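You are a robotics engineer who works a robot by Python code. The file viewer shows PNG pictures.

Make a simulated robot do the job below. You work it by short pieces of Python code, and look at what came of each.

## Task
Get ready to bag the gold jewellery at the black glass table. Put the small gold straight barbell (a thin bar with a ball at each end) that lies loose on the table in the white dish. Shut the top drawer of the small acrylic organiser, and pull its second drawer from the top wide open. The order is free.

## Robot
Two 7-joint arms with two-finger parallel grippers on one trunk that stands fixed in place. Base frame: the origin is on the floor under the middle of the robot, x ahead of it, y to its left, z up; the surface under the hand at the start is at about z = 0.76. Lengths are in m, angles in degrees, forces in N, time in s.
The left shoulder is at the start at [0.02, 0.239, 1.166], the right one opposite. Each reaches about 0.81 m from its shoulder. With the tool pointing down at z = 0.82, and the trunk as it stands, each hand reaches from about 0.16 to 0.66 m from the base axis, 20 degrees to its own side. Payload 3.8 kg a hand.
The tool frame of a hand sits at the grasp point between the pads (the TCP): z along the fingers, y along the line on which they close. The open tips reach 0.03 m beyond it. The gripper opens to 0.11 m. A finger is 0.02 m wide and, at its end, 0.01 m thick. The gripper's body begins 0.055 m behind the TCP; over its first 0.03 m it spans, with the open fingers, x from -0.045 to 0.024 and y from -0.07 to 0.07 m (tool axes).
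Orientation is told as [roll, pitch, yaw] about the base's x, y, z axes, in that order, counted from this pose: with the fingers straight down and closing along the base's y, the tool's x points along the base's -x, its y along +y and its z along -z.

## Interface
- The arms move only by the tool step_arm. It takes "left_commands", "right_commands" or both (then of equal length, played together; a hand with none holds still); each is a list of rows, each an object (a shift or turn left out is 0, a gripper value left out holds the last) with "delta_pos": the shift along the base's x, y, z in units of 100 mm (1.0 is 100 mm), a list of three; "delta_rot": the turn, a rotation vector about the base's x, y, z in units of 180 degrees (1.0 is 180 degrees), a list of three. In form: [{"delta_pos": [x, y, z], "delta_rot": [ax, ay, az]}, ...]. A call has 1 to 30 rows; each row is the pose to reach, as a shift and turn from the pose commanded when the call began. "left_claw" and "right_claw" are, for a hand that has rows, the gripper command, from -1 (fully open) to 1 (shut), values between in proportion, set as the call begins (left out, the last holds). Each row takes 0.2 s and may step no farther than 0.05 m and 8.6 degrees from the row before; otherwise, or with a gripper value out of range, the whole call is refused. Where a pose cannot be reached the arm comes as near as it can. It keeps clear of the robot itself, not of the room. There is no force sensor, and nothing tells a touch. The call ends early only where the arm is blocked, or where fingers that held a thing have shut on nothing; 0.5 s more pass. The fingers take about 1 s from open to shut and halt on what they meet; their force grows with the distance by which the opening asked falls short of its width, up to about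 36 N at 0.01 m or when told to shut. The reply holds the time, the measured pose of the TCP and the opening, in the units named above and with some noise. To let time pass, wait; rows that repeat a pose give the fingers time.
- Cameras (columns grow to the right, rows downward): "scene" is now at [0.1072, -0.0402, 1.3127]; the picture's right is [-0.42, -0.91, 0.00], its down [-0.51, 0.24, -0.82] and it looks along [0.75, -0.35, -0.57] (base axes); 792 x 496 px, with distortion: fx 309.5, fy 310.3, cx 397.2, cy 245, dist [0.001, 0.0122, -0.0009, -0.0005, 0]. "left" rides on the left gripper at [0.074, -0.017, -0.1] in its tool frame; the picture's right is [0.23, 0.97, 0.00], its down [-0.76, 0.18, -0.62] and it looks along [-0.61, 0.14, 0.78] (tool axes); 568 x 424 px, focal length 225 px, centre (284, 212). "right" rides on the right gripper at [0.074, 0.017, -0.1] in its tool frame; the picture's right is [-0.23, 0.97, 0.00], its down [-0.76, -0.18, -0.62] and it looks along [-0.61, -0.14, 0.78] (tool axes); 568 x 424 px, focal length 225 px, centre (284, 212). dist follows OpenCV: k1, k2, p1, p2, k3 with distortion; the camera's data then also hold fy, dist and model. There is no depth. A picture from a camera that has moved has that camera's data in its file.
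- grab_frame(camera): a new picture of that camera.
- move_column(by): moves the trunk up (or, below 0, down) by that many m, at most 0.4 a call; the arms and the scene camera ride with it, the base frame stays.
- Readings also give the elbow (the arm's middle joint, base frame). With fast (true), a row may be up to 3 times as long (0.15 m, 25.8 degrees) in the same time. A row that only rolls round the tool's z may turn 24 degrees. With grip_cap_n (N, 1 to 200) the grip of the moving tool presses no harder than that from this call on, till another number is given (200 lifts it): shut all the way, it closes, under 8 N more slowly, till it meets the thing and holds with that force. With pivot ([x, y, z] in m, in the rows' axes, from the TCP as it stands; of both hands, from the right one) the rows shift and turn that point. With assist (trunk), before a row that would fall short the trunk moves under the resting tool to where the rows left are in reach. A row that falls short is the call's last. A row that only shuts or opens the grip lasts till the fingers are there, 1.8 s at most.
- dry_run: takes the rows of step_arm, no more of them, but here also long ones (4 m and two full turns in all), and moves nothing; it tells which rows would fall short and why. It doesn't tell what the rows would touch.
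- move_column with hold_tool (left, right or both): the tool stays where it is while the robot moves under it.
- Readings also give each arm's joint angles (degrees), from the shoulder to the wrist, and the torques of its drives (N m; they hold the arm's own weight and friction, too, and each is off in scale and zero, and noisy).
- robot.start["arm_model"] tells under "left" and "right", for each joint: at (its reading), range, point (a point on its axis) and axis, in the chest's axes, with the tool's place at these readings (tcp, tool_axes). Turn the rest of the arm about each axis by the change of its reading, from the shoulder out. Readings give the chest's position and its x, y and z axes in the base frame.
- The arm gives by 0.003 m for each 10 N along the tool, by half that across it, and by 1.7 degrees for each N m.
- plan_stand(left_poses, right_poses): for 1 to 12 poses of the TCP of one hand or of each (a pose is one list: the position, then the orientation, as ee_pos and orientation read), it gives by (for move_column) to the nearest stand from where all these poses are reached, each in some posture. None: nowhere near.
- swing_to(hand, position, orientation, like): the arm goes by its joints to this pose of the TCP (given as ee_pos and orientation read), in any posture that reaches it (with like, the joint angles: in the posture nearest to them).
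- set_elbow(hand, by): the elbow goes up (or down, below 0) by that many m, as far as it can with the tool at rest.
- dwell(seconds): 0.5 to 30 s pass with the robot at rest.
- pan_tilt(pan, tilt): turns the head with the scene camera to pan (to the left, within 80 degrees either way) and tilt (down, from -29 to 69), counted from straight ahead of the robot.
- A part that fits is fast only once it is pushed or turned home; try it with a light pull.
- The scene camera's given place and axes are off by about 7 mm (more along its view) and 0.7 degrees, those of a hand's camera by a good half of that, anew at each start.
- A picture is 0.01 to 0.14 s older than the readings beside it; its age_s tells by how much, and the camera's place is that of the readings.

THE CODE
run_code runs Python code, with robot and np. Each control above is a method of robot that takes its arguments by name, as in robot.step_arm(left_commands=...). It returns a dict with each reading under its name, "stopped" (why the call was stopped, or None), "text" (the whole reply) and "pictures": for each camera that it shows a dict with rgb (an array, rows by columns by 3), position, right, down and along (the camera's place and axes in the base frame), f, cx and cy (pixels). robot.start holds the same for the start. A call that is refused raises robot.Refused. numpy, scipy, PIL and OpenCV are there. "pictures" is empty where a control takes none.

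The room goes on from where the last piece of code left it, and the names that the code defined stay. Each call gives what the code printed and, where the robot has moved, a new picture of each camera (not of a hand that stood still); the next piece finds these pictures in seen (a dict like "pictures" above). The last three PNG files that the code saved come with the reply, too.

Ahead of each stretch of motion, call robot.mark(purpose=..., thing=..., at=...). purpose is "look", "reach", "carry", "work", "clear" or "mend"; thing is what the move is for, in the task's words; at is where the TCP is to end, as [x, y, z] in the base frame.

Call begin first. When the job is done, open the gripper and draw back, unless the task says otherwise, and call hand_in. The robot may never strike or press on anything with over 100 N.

Request:
begin()

```text
The code runs in /workdir/runs/start0.
time_s: 0.0
left_ee_pos: [0.4736, -0.0346, 1.136]
left_orientation: [0.0, 0.0, 0.1]
left_width: 0.11
left_joint angles: [94.5, -1.8, -64.2, 65.4, 83.1, -115.2, 66.8]
left_joint torques: [16.31, 0.68, 4.58, 0.38, -0.03, -0.01, 0.0]
left_elbow: [0.3394, 0.2027, 1.2048]
right_ee_pos: [0.3478, -0.4178, 1.0476]
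right_orientation: [0.0, 0.0, 0.2]
right_width: 0.1102
right_joint angles: [45.0, 74.9, -24.3, 115.8, 89.5, -114.0, 34.4]
right_joint torques: [9.06, 7.39, 7.03, 0.57, -0.04, -0.05, 0.16]
right_elbow: [0.1075, -0.5437, 1.1171]
trunk travel left (down, up): [-0.262, 0.308]
chest position: [0.0005, -0.0007, 1.1663]
chest axes: [[1.0, 0.0002, 0.0], [-0.0002, 1.0, 0.0], [0.0, 0.0, 1.0]]
head pan, tilt: [-25.0, 34.5]
at 0 s; pictures: scene, right, left
```

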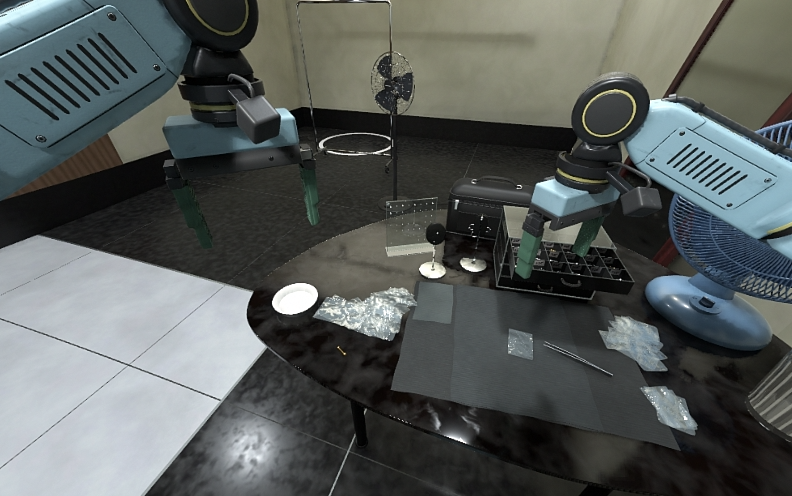

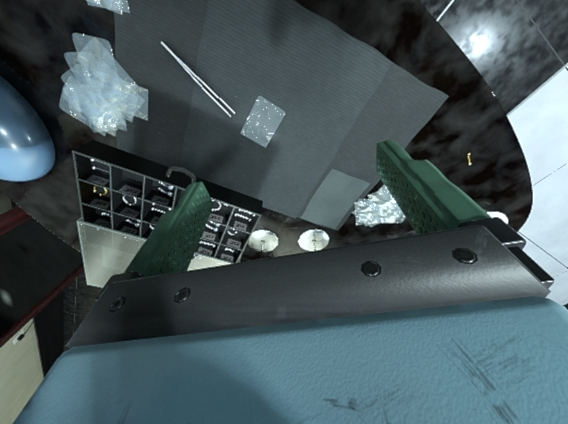

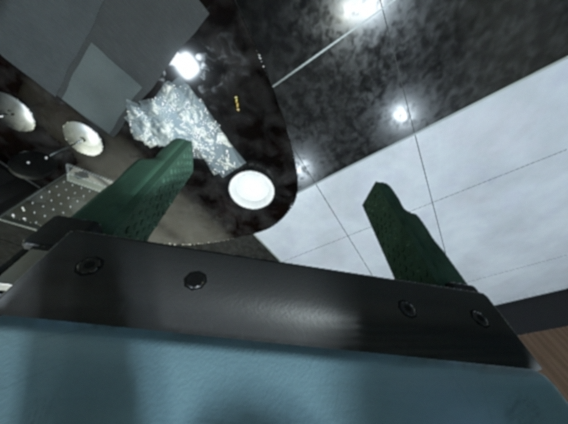

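```python
import cv2, json
from PIL import Image
print(robot.start.keys())
P0 = robot.start['pictures']
for k,p in P0.items():
    print(k, {a:(b if a!='rgb' else b.shape) for a,b in p.items()})
print(robot.start['arm_model'])
def crop(p, box, s, name):
    im = Image.fromarray(p['rgb'] if isinstance(p,dict) else p).crop(box)
    im = im.resize((im.width*s, im.height*s), Image.LANCZOS); im.save(name)
crop(P0['scene'], (430,160,680,330), 5, 'a.png')
crop(P0['scene'], (240,240,480,400), 5, 'b.png')
crop(P0['right'], (50,120,340,300), 4, 'c.png')
```

```text
dict_keys(['stopped', 'text', 'time_s', 'left_ee_pos', 'left_orientation', 'left_width', 'left_joint angles', 'left_joint torques', 'left_elbow', 'right_ee_pos', 'right_orientation', 'right_width', 'right_joint angles', 'right_joint torques', 'right_elbow', 'trunk travel left (down, up)', 'chest position', 'chest axes', 'head pan, tilt', 'pictures', 'arm_model'])
scene {'position': array([ 0.1072, -0.0402,  1.3127]), 'right': array([-0.423 , -0.9061,  0.    ]), 'down': array([-0.5138,  0.2399, -0.8237]), 'along': array([ 0.7464, -0.3484, -0.567 ]), 'f': 309.5, 'cx': 397.2, 'cy': 245.0, 'fy': 310.3, 'dist': array([ 0.001 ,  0.0122, -0.0009, -0.0005,  0.    ]), 'model': 'radial', 'age_s': 0.021, 'rgb': (496, 792, 3)}
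right {'position': array([ 0.2751, -0.4023,  1.1497]), 'right': array([ 2.269e-01,  9.739e-01, -8.000e-04]), 'down': array([ 0.761 , -0.1767,  0.6241]), 'along': array([ 0.6077, -0.1422, -0.7813]), 'f': 224.7, 'cx': 284.0, 'cy': 212.0, 'age_s': 0.045, 'rgb': (424, 568, 3)}
left {'position': array([ 0.3992, -0.0521,  1.2367]), 'right': array([-0.2278,  0.9738,  0.001 ]), 'down': array([0.7623, 0.1777, 0.6224]), 'along': array([ 0.6058,  0.1425, -0.7828]), 'f': 224.7, 'cx': 284.0, 'cy': 212.0, 'age_s': 0.025, 'rgb': (424, 568, 3)}
{'left': {'at': [94.48, -1.8, -64.23, 65.4, 83.12, -115.17, 66.75], 'range': [[-66.0, 170.0], [-23.0, 147.0], [-147.0, 147.0], [2.0, 144.0], [-164.0, 164.0], [-115.0, 115.0], [-172.0, 172.0]], 'point': [[0.02, 0.1698, 0.0], [0.02, 0.2388, 0.0], [0.1164, 0.2358, 0.0076], [0.3394, 0.202, 0.0379], [0.4011, 0.1331, 0.0752], [0.4736, -0.0352, 0.1611], [0.4736, -0.0351, 0.1061]], 'axis': [[0.0, -1.0, 0.0], [-0.0782, 0.0, 0.9969], [-0.9964, 0.0314, -0.0781], [0.0568, -0.4346, -0.8989], [-0.3582, 0.8315, -0.4246], [-0.9184, -0.3956, -0.0001], [0.0002, -0.0007, 1.0]], 'slides': [False, False, False, False, False, False, False], 'tcp': [0.4735, -0.035, -0.0289], 'tool_axes': [[-1.0, -0.001, 0.0002], [-0.001, 1.0, 0.0007], [-0.0002, 0.0007, -1.0]]}, 'right': {'at': [44.96, 74.9, -24.31, 115.8, 89.47, -114.03, 34.39], 'range': [[-66.0, 170.0], [-23.0, 147.0], [-147.0, 147.0], [2.0, 144.0], [-164.0, 164.0], [-115.0, 115.0], [-172.0, 172.0]], 'point': [[0.02, -0.1698, 0.0], [0.02, -0.2388, 0.0], [0.0378, -0.3322, -0.0178], [0.1067, -0.5469, -0.0487], [0.1953, -0.522, -0.0102], [0.3477, -0.4175, 0.0721], [0.3477, -0.4175, 0.0171]], 'axis': [[0.0, -1.0, 0.0], [-0.7076, 0.0, -0.7066], [0.1841, -0.9655, -0.1843], [-0.3304, -0.2374, 0.9135], [0.7534, 0.5167, 0.4067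], [0.5655, -0.8247, 0.0003], [-0.0002, -0.0005, -1.0]], 'slides': [False, False, False, False, False, False, False], 'tcp': [0.3477, -0.4176, -0.1179], 'tool_axes': [[-1.0, -0.0009, 0.0002], [-0.0009, 1.0, -0.0005], [-0.0002, -0.0005, -1.0]]}}
at 0 s; pictures: a.png, b.png, c.png
```

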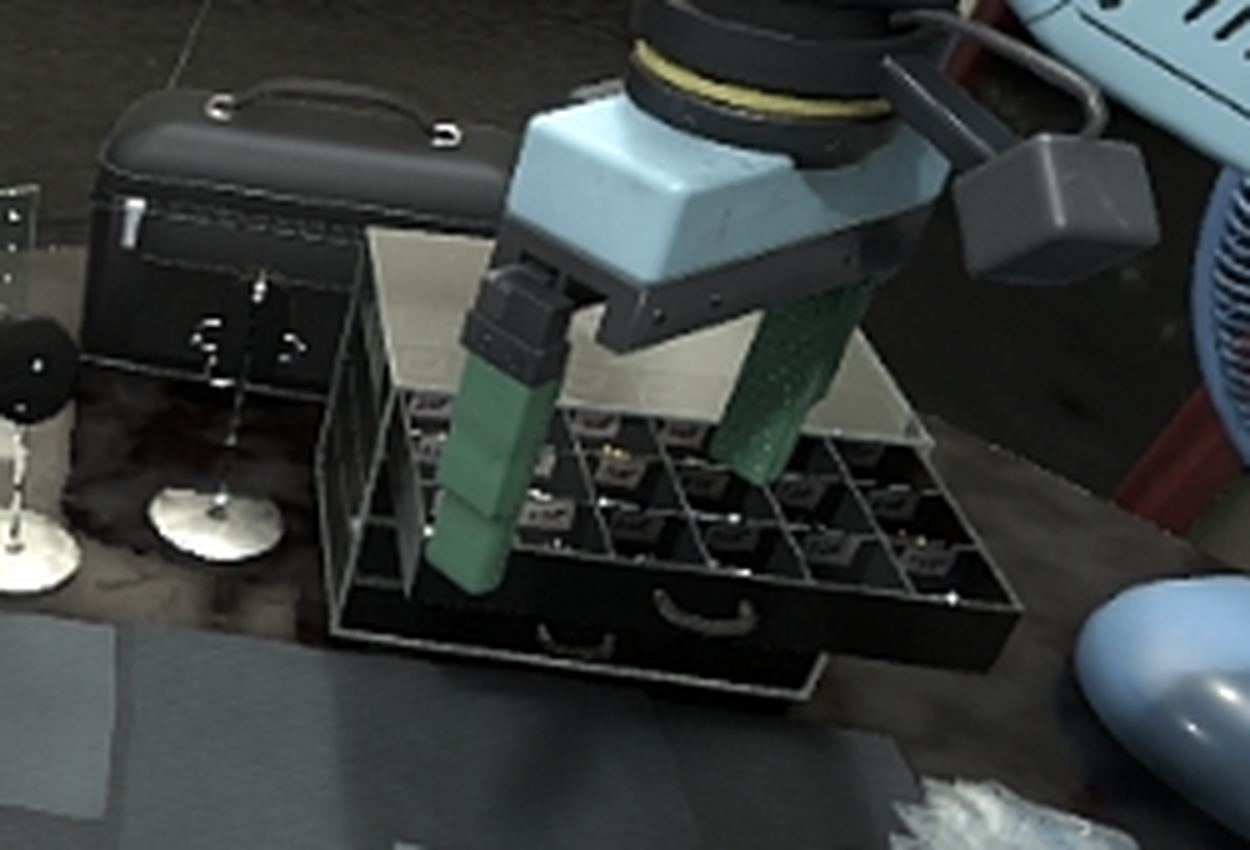

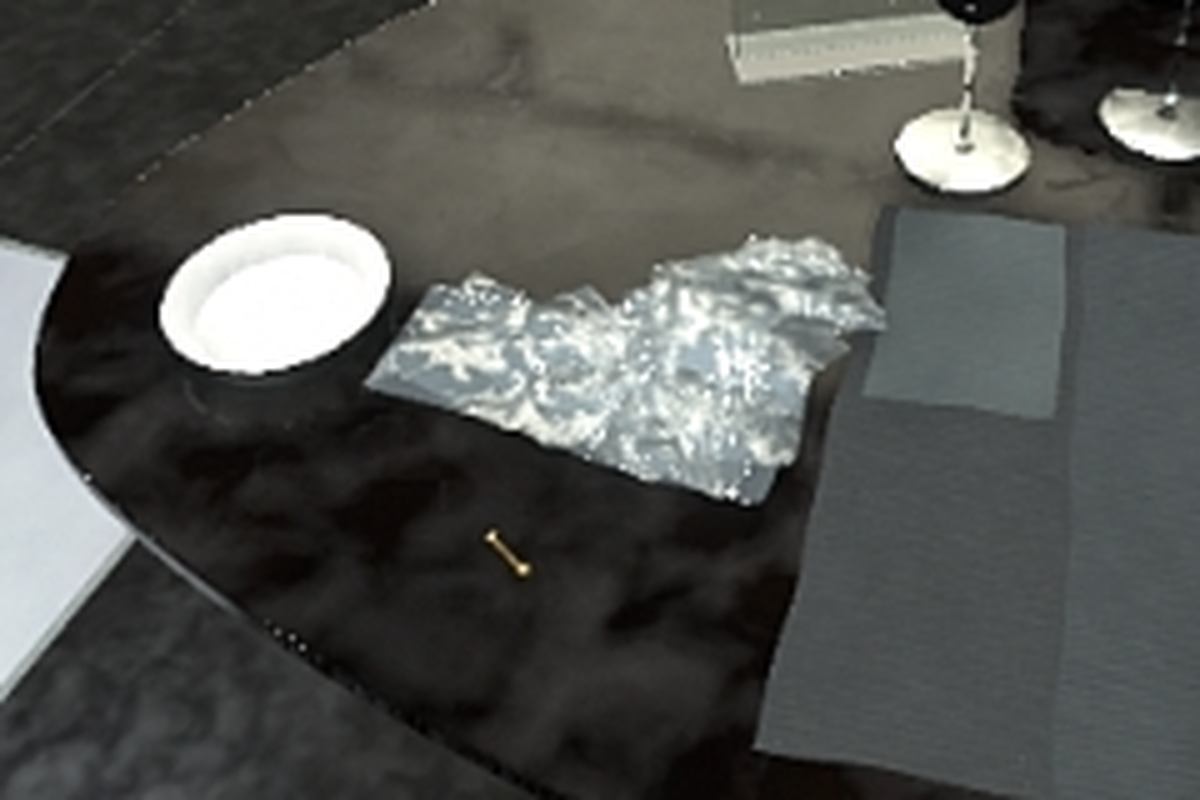

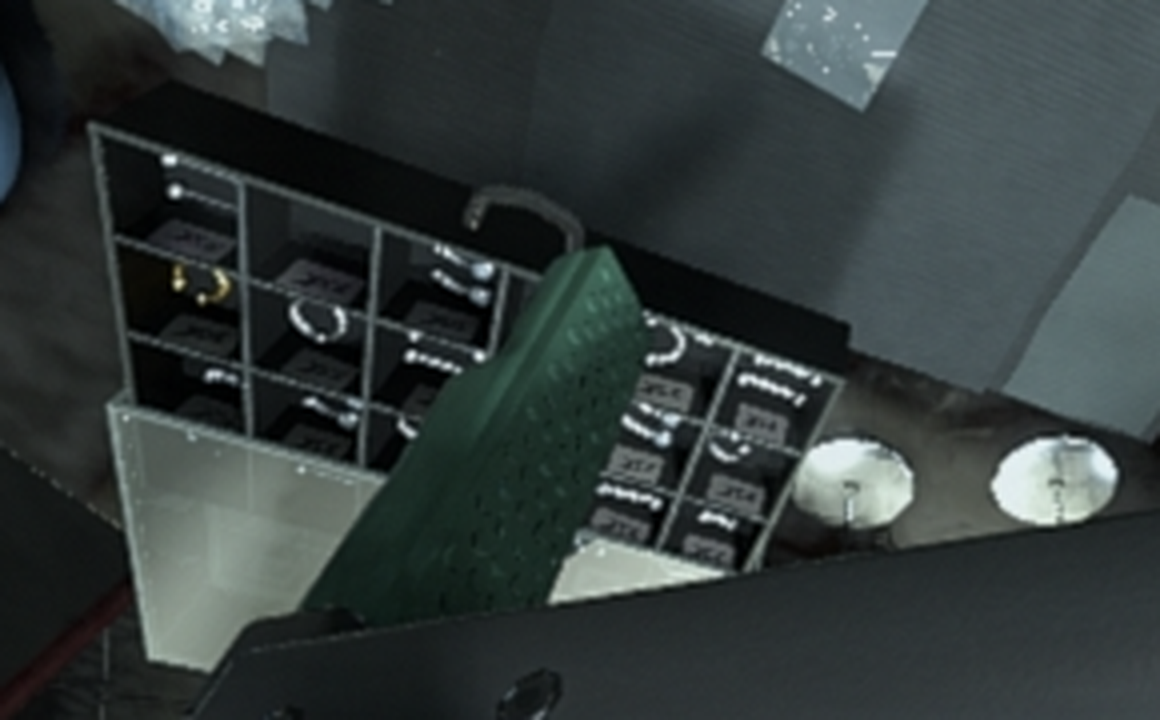

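```python
from scipy.spatial.transform import Rotation as Rot
np.set_printoptions(precision=4, suppress=True)
def ray(p,u,v):
    fy=p.get('fy',p['f'])
    if p.get('dist') is not None:
        K=np.array([[p['f'],0,p['cx']],[0,fy,p['cy']],[0,0,1]])
        x,y=cv2.undistortPoints(np.array([[[u,v]]],float),K,np.array(p['dist'],float))[0,0]
    else:
        x=(u-p['cx'])/p['f'];y=(v-p['cy'])/fy
    d=np.array(p['along'])+x*np.array(p['right'])+y*np.array(p['down'])
    return np.array(p['position']), d/np.linalg.norm(d)
def onz(p,u,v,z):
    o,d=ray(p,u,v); return o+d*(z-o[2])/d[2]
def tri(obs):
    A=np.zeros((3,3));b=np.zeros(3);rs=[]
    for p,u,v in obs:
        o,d=ray(p,u,v);M=np.eye(3)-np.outer(d,d);A+=M;b+=M@o;rs.append((o,M))
    X=np.linalg.solve(A,b)
    return X,[round(float(np.linalg.norm(M@(X-o))),4) for o,M in rs]
def proj(p,X):
    d=np.array(X,float)-p['position']; z=d@p['along']; x=d@p['right']/z;y=d@p['down']/z
    if p.get('dist') is not None:
        k1,k2,p1,p2,k3=p['dist'];r2=x*x+y*y;f=1+k1*r2+k2*r2*r2+k3*r2**3
        x,y=x*f+2*p1*x*y+p2*(r2+2*x*x),y*f+p1*(r2+2*y*y)+2*p2*x*y
    return np.array([p['cx']+p['f']*x,p['cy']+p.get('fy',p['f'])*y])
S,R_,L_=P0['scene'],P0['right'],P0['left']
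crop(L_,(200,80,300,220),8,'a.png'); crop(R_,(440,130,520,230),10,'b.png')
print('barbell',tri([(S,341,350.2),(L_,237,103),(R_,469.5,159)]))
print(onz(S,341,350.2,.763),onz(L_,237,103,.763),onz(R_,469.5,159,.763))
print('dish',tri([(S,294.7,298.2),(L_,252,190)]))
print('drawer front right top',tri([(S,430+1020/5-.5,160+608/5-.5),(R_,50+92/4-.5,120+125/4-.5)]))
print('case front right top',tri([(S,430+932/5-.5,160+443/5-.5),(R_,50+108/4-.5,120+405/4-.5)]))
print('handle',tri([(S,430+705/5-.5,160+628/5-.5),(R_,50+530/4-.5,120+196/4-.5)]))
print('mat corner',tri([(S,391,389.3),(R_,447,96),(L_,209,13)]))
print('stand1',tri([(S,432.5,269),(R_,314,240.5),(L_,83,139)]))
```

```text
barbell (array([ 0.5251, -0.1119,  0.7675]), [0.0056, 0.0051, 0.0032])
[ 0.5287 -0.1068  0.763 ] [ 0.5231 -0.1165  0.763 ] [ 0.5313 -0.1095  0.763 ]
dish (array([ 0.6984, -0.0525,  0.7884]), [0.0068, 0.0068])
drawer front right top (array([ 0.3226, -0.6447,  0.9185]), [0.0033, 0.0033])
case front right top (array([ 0.4104, -0.7236,  0.9154]), [0.004, 0.004])
handle (array([ 0.3825, -0.5605,  0.8884]), [0.0039, 0.0039])
mat corner (array([ 0.4053, -0.1707,  0.7626]), [0.0039, 0.0034, 0.0042])
stand1 (array([ 0.6664, -0.4172,  0.7745]), [0.0077, 0.0036, 0.0051])
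at 0 s; pictures: a.png, b.png
```

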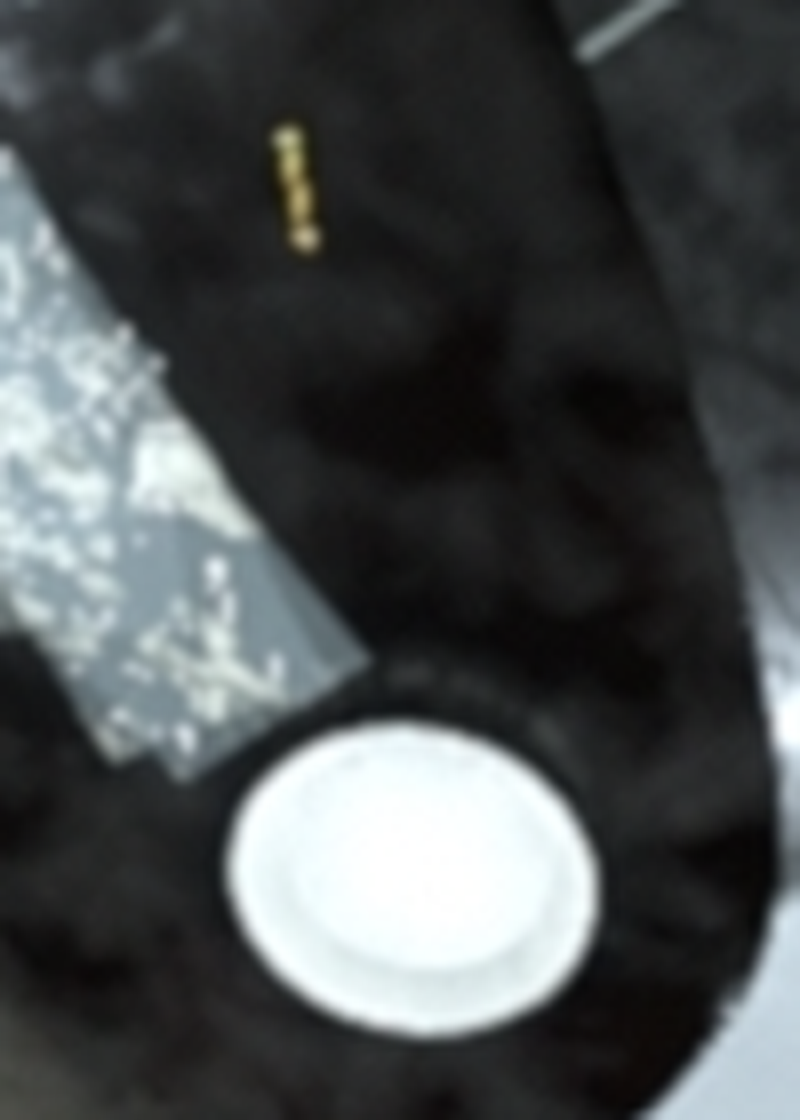

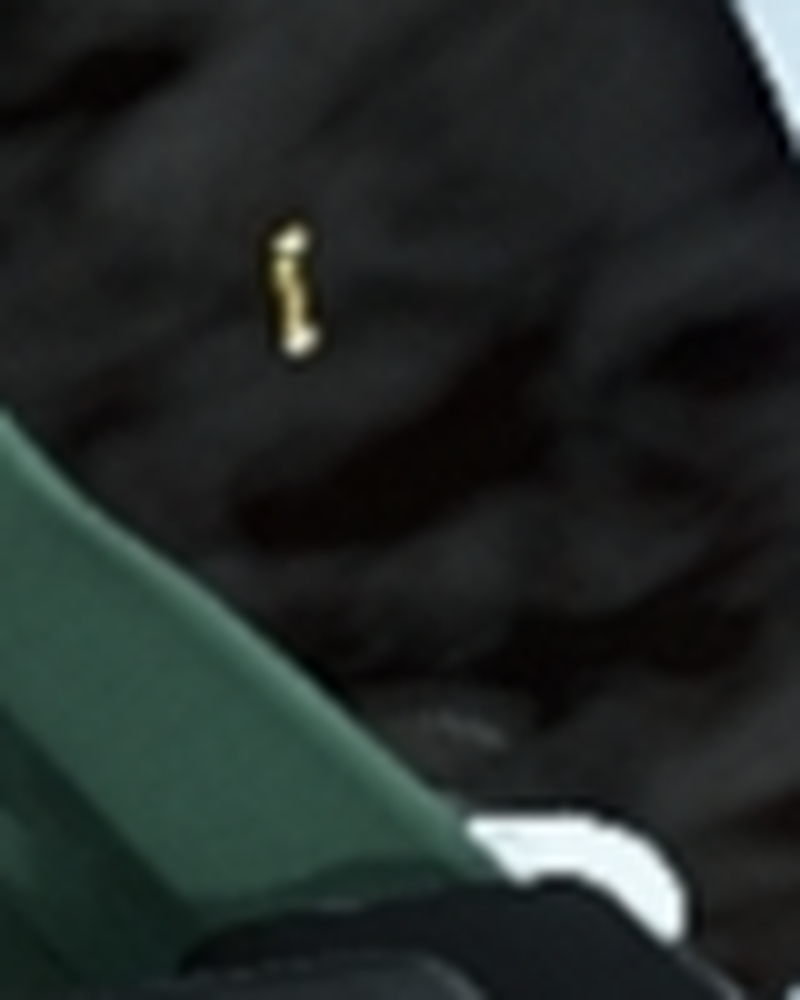

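```python
def avg(cam,n=6):
    ims=[]
    for i in range(n):
        r=robot.grab_frame(camera=cam); p=r['pictures'][cam]; ims.append(p['rgb'].astype(float))
    p=dict(p); p['rgbf']=np.mean(ims,0); p['rgb']=np.clip(p['rgbf']+.5,0,255).astype(np.uint8); return p,r
def cropg(p,box,s,name,g=1.0):
    a=p.get('rgbf',p['rgb'].astype(float))
    a=(np.clip(a/255,0,1)**g*255).astype(np.uint8)
    im=Image.fromarray(a).crop(box); im=im.resize((im.width*s,im.height*s),Image.BICUBIC); im.save(name)
S0,r=avg('scene'); print(r['text']); R0,_=avg('right'); L0,_=avg('left')
cropg(S0,(480,195,650,315),8,'a.png',.6)
cropg(R0,(60,135,280,300),6,'b.png',.6)
for p,a,b in [(L_,(200+288/8-.5,80+138/8-.5),(200+305/8-.5,80+240/8-.5)),(R_,(440+29-.5,130+24-.5),(440+29.8-.5,130+34-.5)),(S,(240+523/5-.5,240+570/5-.5),(240+491/5-.5,240+537/5-.5))]:
    A=onz(p,*a,.763);B=onz(p,*b,.763);print(A,B,np.linalg.norm(A-B),np.degrees(np.arctan2(*(B-A)[1::-1])))
for nm,kw in [('L pick',dict(left_poses=[[.526,-.112,.791,0,0,17]])),('R pick',dict(right_poses=[[.526,-.112,.791,0,0,17]])),
  ('L dish',dict(left_poses=[[.68,-.05,.80,0,-40,-20]])),('R dish30',dict(right_poses=[[.68,-.055,.80,0,-30,15]])),('R dish40',dict(right_poses=[[.68,-.055,.80,0,-40,15]])),('R dish20',dict(right_poses=[[.685,-.055,.80,0,-20,15]]))]:
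    print(nm,robot.plan_stand(**kw)['text'])
```

```text
taken
[ 0.5126 -0.1204  0.763 ] [ 0.5347 -0.1141  0.763 ] 0.022889920387929443 15.99008292026231
[ 0.5191 -0.1143  0.763 ] [ 0.5411 -0.1074  0.763 ] 0.02306711881603727 17.331836264693855
[ 0.5181 -0.1103  0.763 ] [ 0.5396 -0.1028  0.763 ] 0.0227803607085116 19.160228198783155
L pick by: None
R pick by: -0.1
L dish by: None
R dish30 by: -0.2
R dish40 by: -0.2
R dish20 by: None
at 0 s; pictures: scene, a.png, b.png
```

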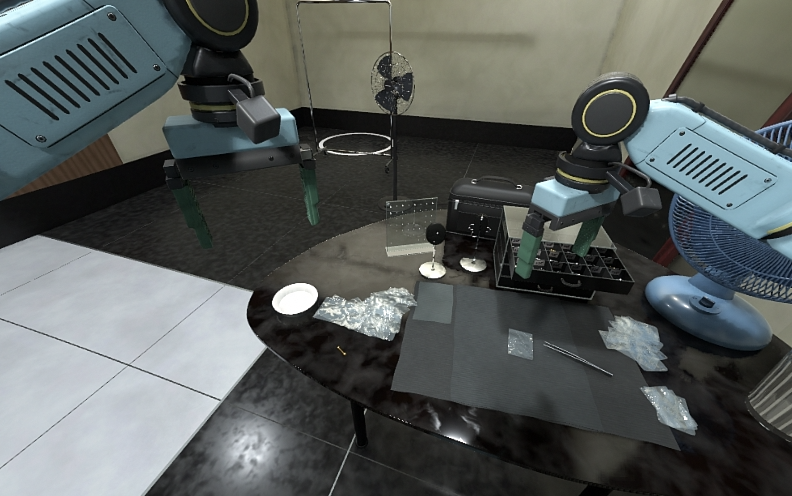

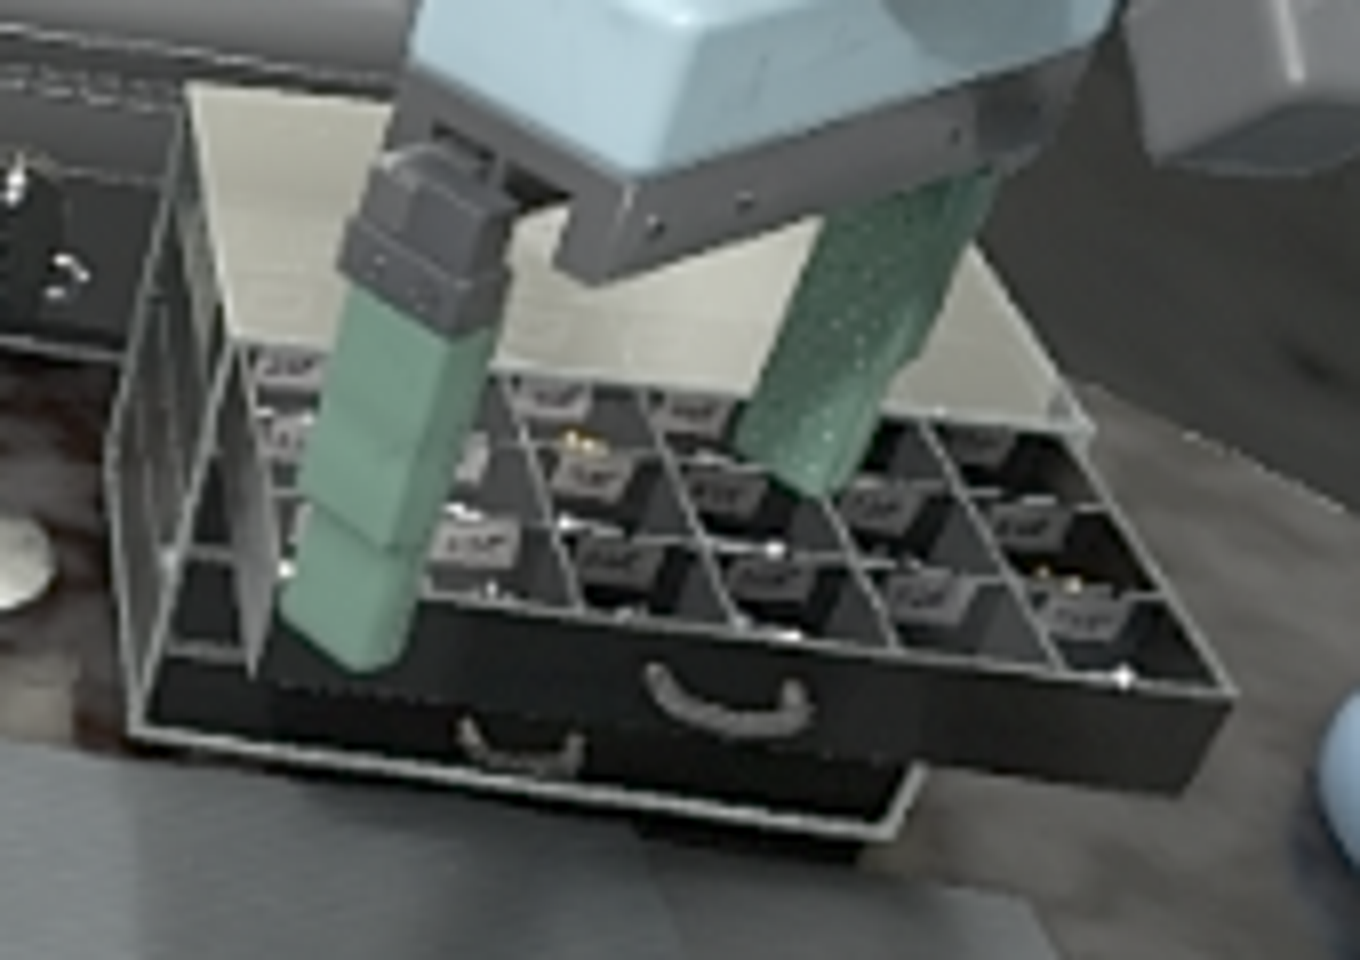

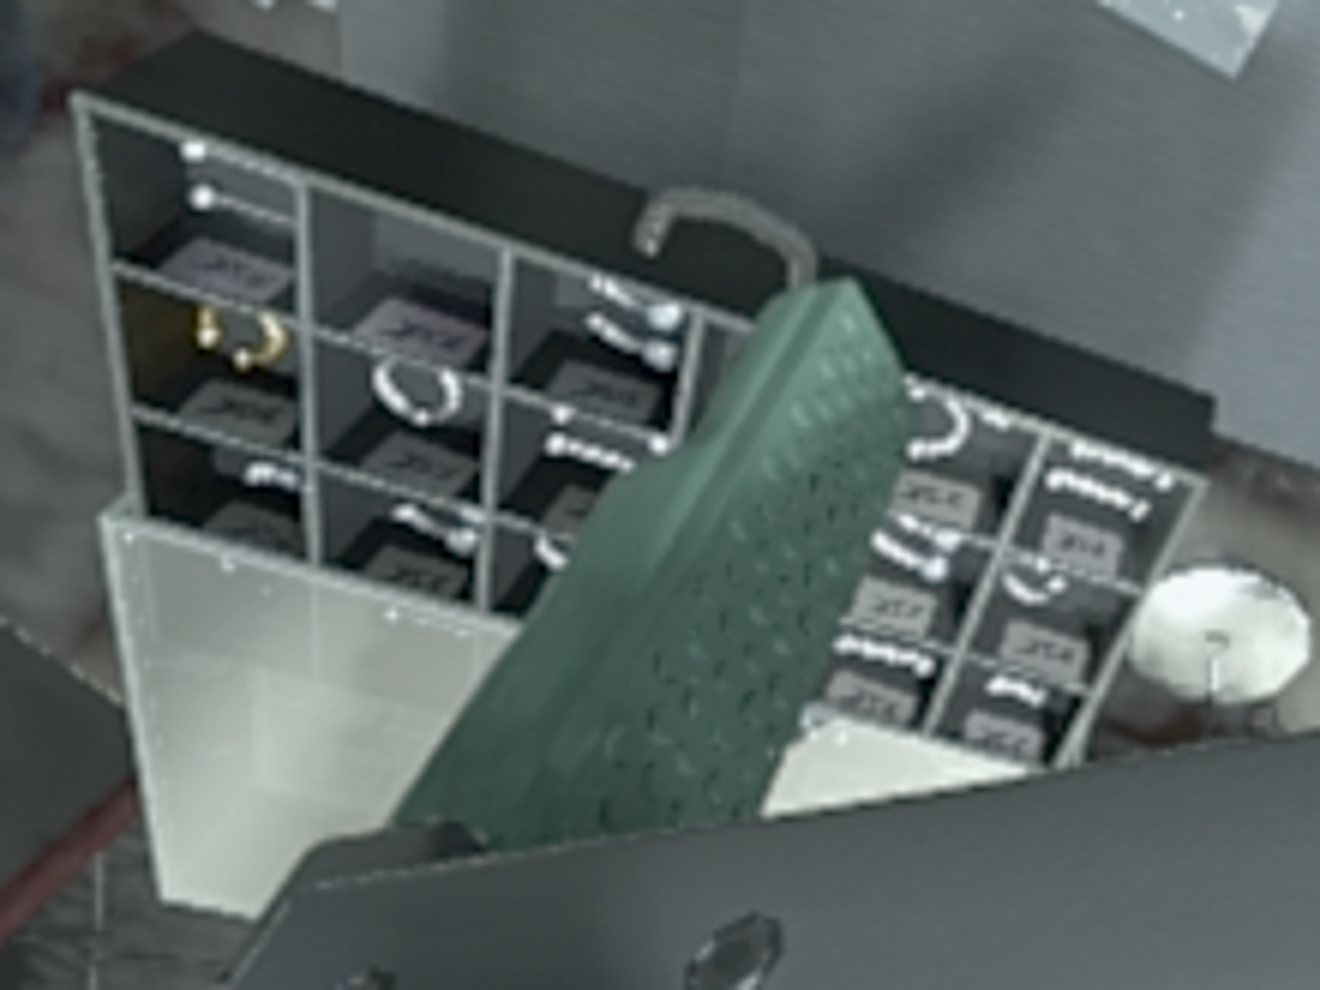

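```python
sa=lambda x,y:(480+x/8-.5,195+y/8-.5)
rb=lambda x,y:(60+x/6-.5,135+y/6-.5)
pairs={'d FR top':((1237,693),(76,95)),'d FR bot':((1182,797),(197,32)),'case FR top':((1094,432),(103,516)),
'div1':((1063,672),(302,180)),'div2':((897,652),(508,250)),'div3':((742,631),(698,315)),
'h base R':((793,688),(648,245)),'h mid':((735,724),(740,205)),
'x1 r2':((1005,578),(308,328)),'x2 r2':((850,558),(498,388)),'x3 r2':((703,541),(676,447))}
for k,(a,b) in pairs.items(): print(k,tri([(S0,*sa(*a)),(R0,*rb(*b))]))
for z in (.905,.91,.915):
    A=onz(R0,*rb(76,95),z);B=onz(R0,*rb(1205,480),z);print(z,A,B,np.linalg.norm(A-B),np.degrees(np.arctan2(*(B-A)[1::-1])))
    A=onz(S0,*sa(1094,432),z);B=onz(S0,*sa(230,338),z);C=onz(S0,*sa(188,86),z);print('  case',A,B,C,np.linalg.norm(A-B),np.linalg.norm(C-B),np.degrees(np.arctan2(*(B-A)[1::-1])),np.degrees(np.arctan2(*(C-B)[1::-1])))
A=onz(S0,*sa(890,840),.76);B=onz(S0,*sa(130,740),.76);C=onz(S0,*sa(105,470),.76);print('  base',A,B,C,np.linalg.norm(A-B),np.linalg.norm(C-B),np.degrees(np.arctan2(*(B-A)[1::-1])),np.degrees(np.arctan2(*(C-B)[1::-1])))
print('fan base',onz(S0,647,292,.77),onz(S0,700,338,.76),onz(S0,770,345,.76))
print('table edge',[onz(S0,u,v,.76)[:2] for u,v in [(247,315),(280,355),(350,399),(450,437),(560,474),(640,495)]])
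print('bin',onz(S0,750,405,.76))
cropg(S0,(560,50,792,450),3,'a.png',.7)
```

```text
d FR top (array([ 0.3218, -0.6443,  0.9192]), [0.003, 0.003])
d FR bot (array([ 0.3235, -0.6512,  0.8807]), [0.0027, 0.0027])
case FR top (array([ 0.4115, -0.7275,  0.9125]), [0.0037, 0.0037])
div1 (array([ 0.3482, -0.6247,  0.9113]), [0.0031, 0.0031])
div2 (array([ 0.3731, -0.5998,  0.9066]), [0.003, 0.003])
div3 (array([ 0.3962, -0.5714,  0.9058]), [0.0023, 0.0023])
h base R (array([ 0.3839, -0.5814,  0.8929]), [0.0025, 0.0025])
h mid (array([ 0.3806, -0.5578,  0.8918]), [0.003, 0.003])
x1 r2 (array([ 0.3794, -0.6487,  0.9096]), [0.0039, 0.0039])
x2 r2 (array([ 0.4051, -0.6249,  0.9048]), [0.0037, 0.0037])
x3 r2 (array([ 0.4299, -0.5983,  0.902 ]), [0.0024, 0.0024])
0.905 [ 0.3226 -0.6624  0.905 ] [ 0.4623 -0.4803  0.905 ] 0.22951194060468183 52.526603065729056
  case [ 0.4195 -0.7369  0.905 ] [ 0.562  -0.5486  0.905 ] [ 0.6968 -0.6486  0.905 ] 0.2360672245928082 0.1677888232126621 52.87249071983856 -36.55823441766976
0.91 [ 0.3217 -0.6571  0.91  ] [ 0.4585 -0.4787  0.91  ] 0.2248222810091632 52.526603065729056
  case [ 0.4157 -0.7283  0.91  ] [ 0.5564 -0.5424  0.91  ] [ 0.6896 -0.6411  0.91  ] 0.2331721151423201 0.16573107458361305 52.87249071983858 -36.558234417669716
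0.915 [ 0.3207 -0.6518  0.915 ] [ 0.4546 -0.4771  0.915 ] 0.22013262141364456 52.52660306572906
  case [ 0.4119 -0.7198  0.915 ] [ 0.5509 -0.5362  0.915 ] [ 0.6823 -0.6337  0.915 ] 0.2302770056918319 0.16367332595456388 52.87249071983858 -36.558234417669745
  base [ 0.4115 -0.7175  0.76  ] [ 0.5487 -0.5326  0.76  ] [ 0.6723 -0.6234  0.76  ] 0.23017663214336417 0.15343476185037594 53.438084104376024 -36.284829025507904
fan base [ 0.3652 -0.8563  0.77  ] [ 0.233  -0.8256  0.76  ] [ 0.1658 -0.9339  0.76  ]
table edge [array([0.7206, 0.066 ]), array([0.5733, 0.0108]), array([ 0.422 , -0.0919]), array([ 0.2903, -0.2223]), array([ 0.1772, -0.3451]), array([ 0.1129, -0.4286])]
bin [ 0.1171 -0.7351  0.76  ]
at 0 s; pictures: a.png
```

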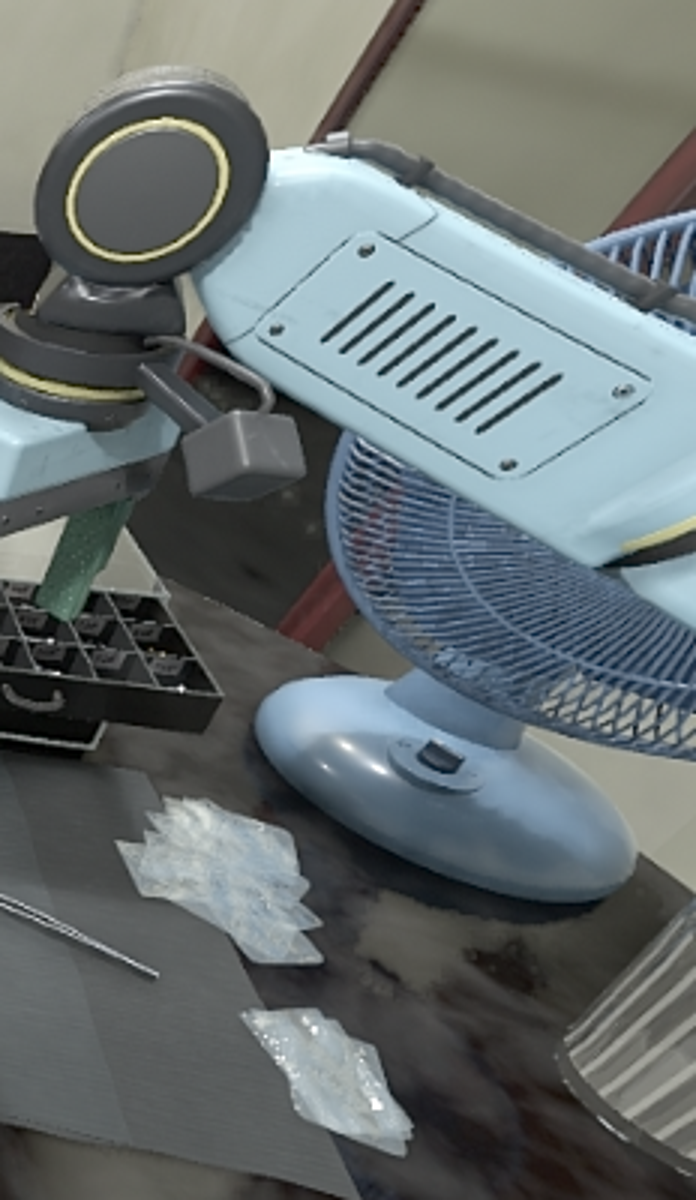

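```python
RD=np.diag([-1.,1,-1])
def Rof(o): return Rot.from_euler('xyz',o,degrees=True)
cmd={h:[np.array(robot.start[h+'_ee_pos'],float),Rof([0,0,0.1])] for h in ('left','right')}
claw=lambda w: float(np.clip(1-2*w/0.11,-1,1))
def row(h,p,R):
    p0,R0_=cmd[h]
    return {'delta_pos':((np.array(p)-p0)*10).tolist(),'delta_rot':((R*R0_.inv()).as_rotvec()/np.pi).tolist()}
def path(h,p1,o1=None,via=(),n=None,v=0.035,w=6.5):
    p0,Ra=cmd[h]; Rb=Ra if o1 is None else (o1 if isinstance(o1,Rot) else Rof(o1))
    C=[p0]+[np.array(x,float) for x in via]+[np.array(p1,float)]
    def bez(t):
        c=list(C)
        while len(c)>1: c=[a*(1-t)+b*t for a,b in zip(c,c[1:])]
        return c[0]
    ts=np.linspace(0,1,200);pts=np.array([bez(t) for t in ts]);s=np.r_[0,np.cumsum(np.linalg.norm(np.diff(pts,axis=0),axis=1))]
    rv=(Rb*Ra.inv()).as_rotvec()
    if n is None: n=int(max(2,np.ceil(1.5*s[-1]/v),np.ceil(1.5*np.degrees(np.linalg.norm(rv))/w)))
    out=[]
    for i in range(1,n+1):
        t=i/n;e=t*t*(3-2*t)
        p=bez(np.interp(e*s[-1],s,ts)) if s[-1]>1e-6 else C[-1]
        out.append((p,Rot.from_rotvec(rv*e)*Ra))
    return out
LOG=[]
def go(right=None,left=None,rw=None,lw=None,dry=False,**kw):
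    a={}
    if right: a['right_commands']=[row('right',*x) for x in right]
    if left: a['left_commands']=[row('left',*x) for x in left]
    if dry: 
        r=robot.dry_run(**a); print(r['text']); return r
    if rw is not None: a['right_claw']=claw(rw)
    if lw is not None: a['left_claw']=claw(lw)
    r=robot.step_arm(**a,**kw); LOG.append(r)
    if right: cmd['right']=[np.array(right[-1][0]),right[-1][1]]
    if left: cmd['left']=[np.array(left[-1][0]),left[-1][1]]
    print('stopped:',r['stopped'],'t',r['time_s'],'cmd',cmd['right'][0],cmd['right'][1].as_euler('xyz',degrees=True))
    for k in ('right_ee_pos','right_orientation','right_width','right_joint angles','right_joint torques','right_elbow','chest position'): print('  ',k,r.get(k))
    if r['stopped'] or 'short' in r['text']: print(r['text'])
    return r
yaw=-37.0; N=np.array([np.cos(np.radians(yaw)),np.sin(np.radians(yaw)),0]); Lt=np.array([-N[1],N[0],0]); Z=np.array([0,0,1.])
th=50; OD=[0,-th,yaw]
tipf=0.03*np.sin(np.radians(th))+0.01*np.cos(np.radians(th)); tipz=-0.03*np.cos(np.radians(th))+0.01*np.sin(np.radians(th))
print(tipf,tipz)
F=np.array([.391,-.568,0])
pre=F-N*(tipf+.045)+Z*(.887-tipz)
print(pre)
seq=[(pre,Rof(OD)),(pre+N*.16,Rof(OD)),(pre+N*.157-Z*.049,Rof(OD)),(pre+N*.035-Z*.049,Rof(OD)),(pre-N*.01-Z*.04,Rof(OD)),(np.array([.4,-.35,.88]),Rof([0,-25,-10]))]
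go(seq,dry=True)
go(path('right',pre,OD),dry=True)
lp=(np.array([.40,.22,1.136]),Rof([0,0,25]))
go([(np.array([.4,-.35,.88]),Rof([0,-25,-10])),(np.array([.526,-.112,.85]),Rof([0,0,17])),(np.array([.526,-.112,.79]),Rof([0,0,17])),(np.array([.6,-.08,.86]),Rof([0,-25,17])),(np.array([.675,-.058,.80]),Rof([0,-45,17]))],[lp]*5,dry=True)
```

```text
0.029409209390434732 -0.011623183859406399
[ 0.3316 -0.5232  0.8986]
every row is in reach
every row is in reach
every row is in reach
at 0 s; pictures: scene
```

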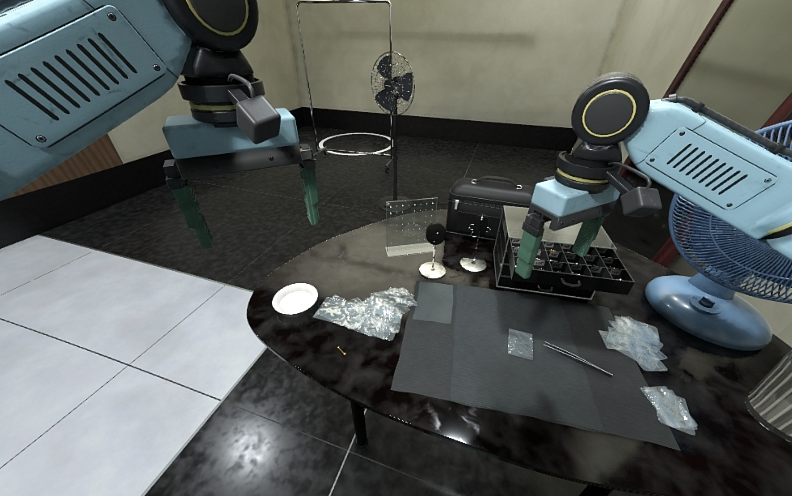

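```python
robot.mark(purpose='reach',thing='top drawer of the small acrylic organiser',at=pre.tolist())
r=go(path('right',pre,OD),rw=0.068)
R1,_=avg('right'); S1,_=avg('scene'); r1=r
cropg(R1,(0,0,568,300),2,'a.png',.6)
cropg(S1,(480,195,720,375),5,'b.png',.6)
```

```text
stopped: None t 3.5 cmd [ 0.3316 -0.5232  0.8986] [  0. -50. -37.]
   right_ee_pos [0.3309, -0.5241, 0.8984]
   right_orientation [-0.1, -49.9, -36.8]
   right_width 0.0677
   right_joint angles [27.8, 101.2, -67.7, 130.6, 8.9, -57.7, 112.0]
   right_joint torques [3.93, 10.73, 5.97, 1.33, -0.59, -0.26, 0.17]
   right_elbow [0.0126, -0.5624, 1.2036]
   chest position [-0.0, 0.0003, 1.1659]
at 4 s; pictures: scene, right, a.png, b.png
```

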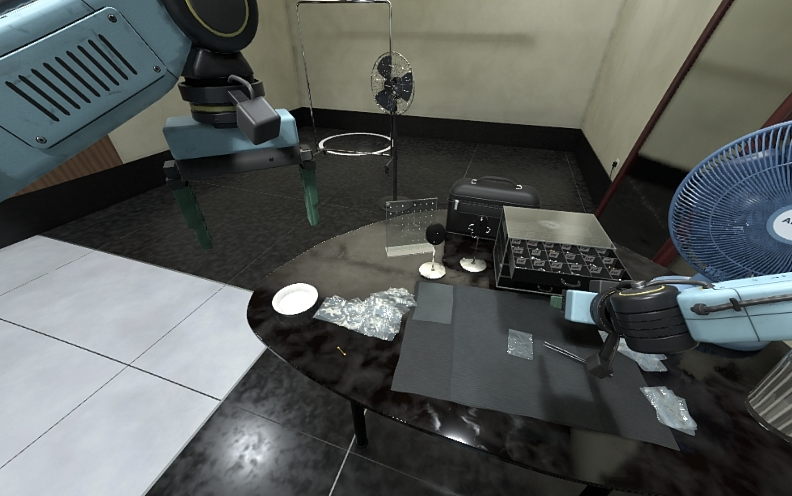

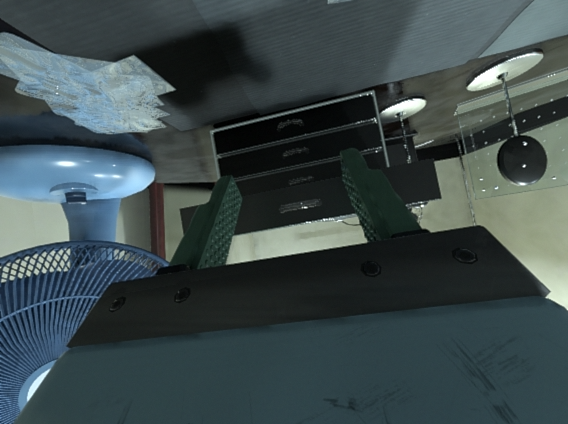

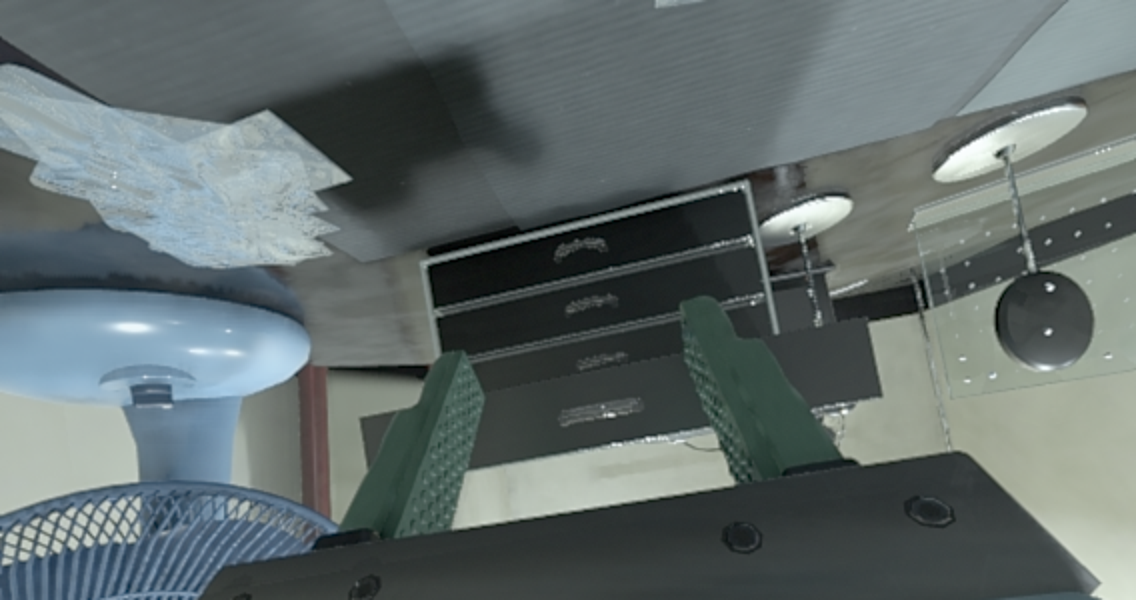

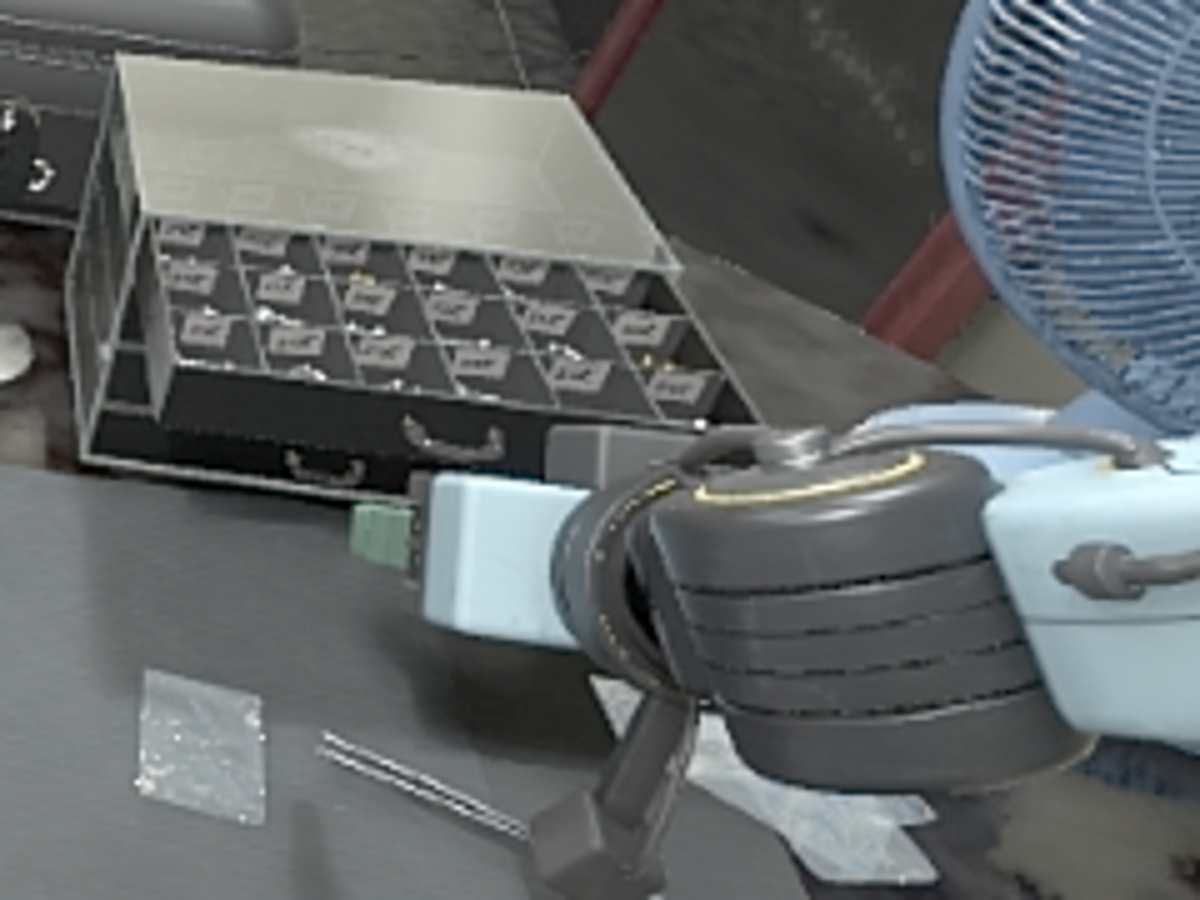

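```python
cropg(R1,(170,80,450,260),5,'a.png',.55)
cropg(R1,(260,105,340,235),9,'b.png',.55)
print(R1['position'],R1['along'],R1['right'],R1['down'])
```

```text
[ 0.2416 -0.4367  0.9066] [ 0.7048 -0.7084 -0.0388] [0.7031 0.69   0.1721] [-0.0952 -0.1485  0.9843]
at 4 s; pictures: a.png, b.png
```

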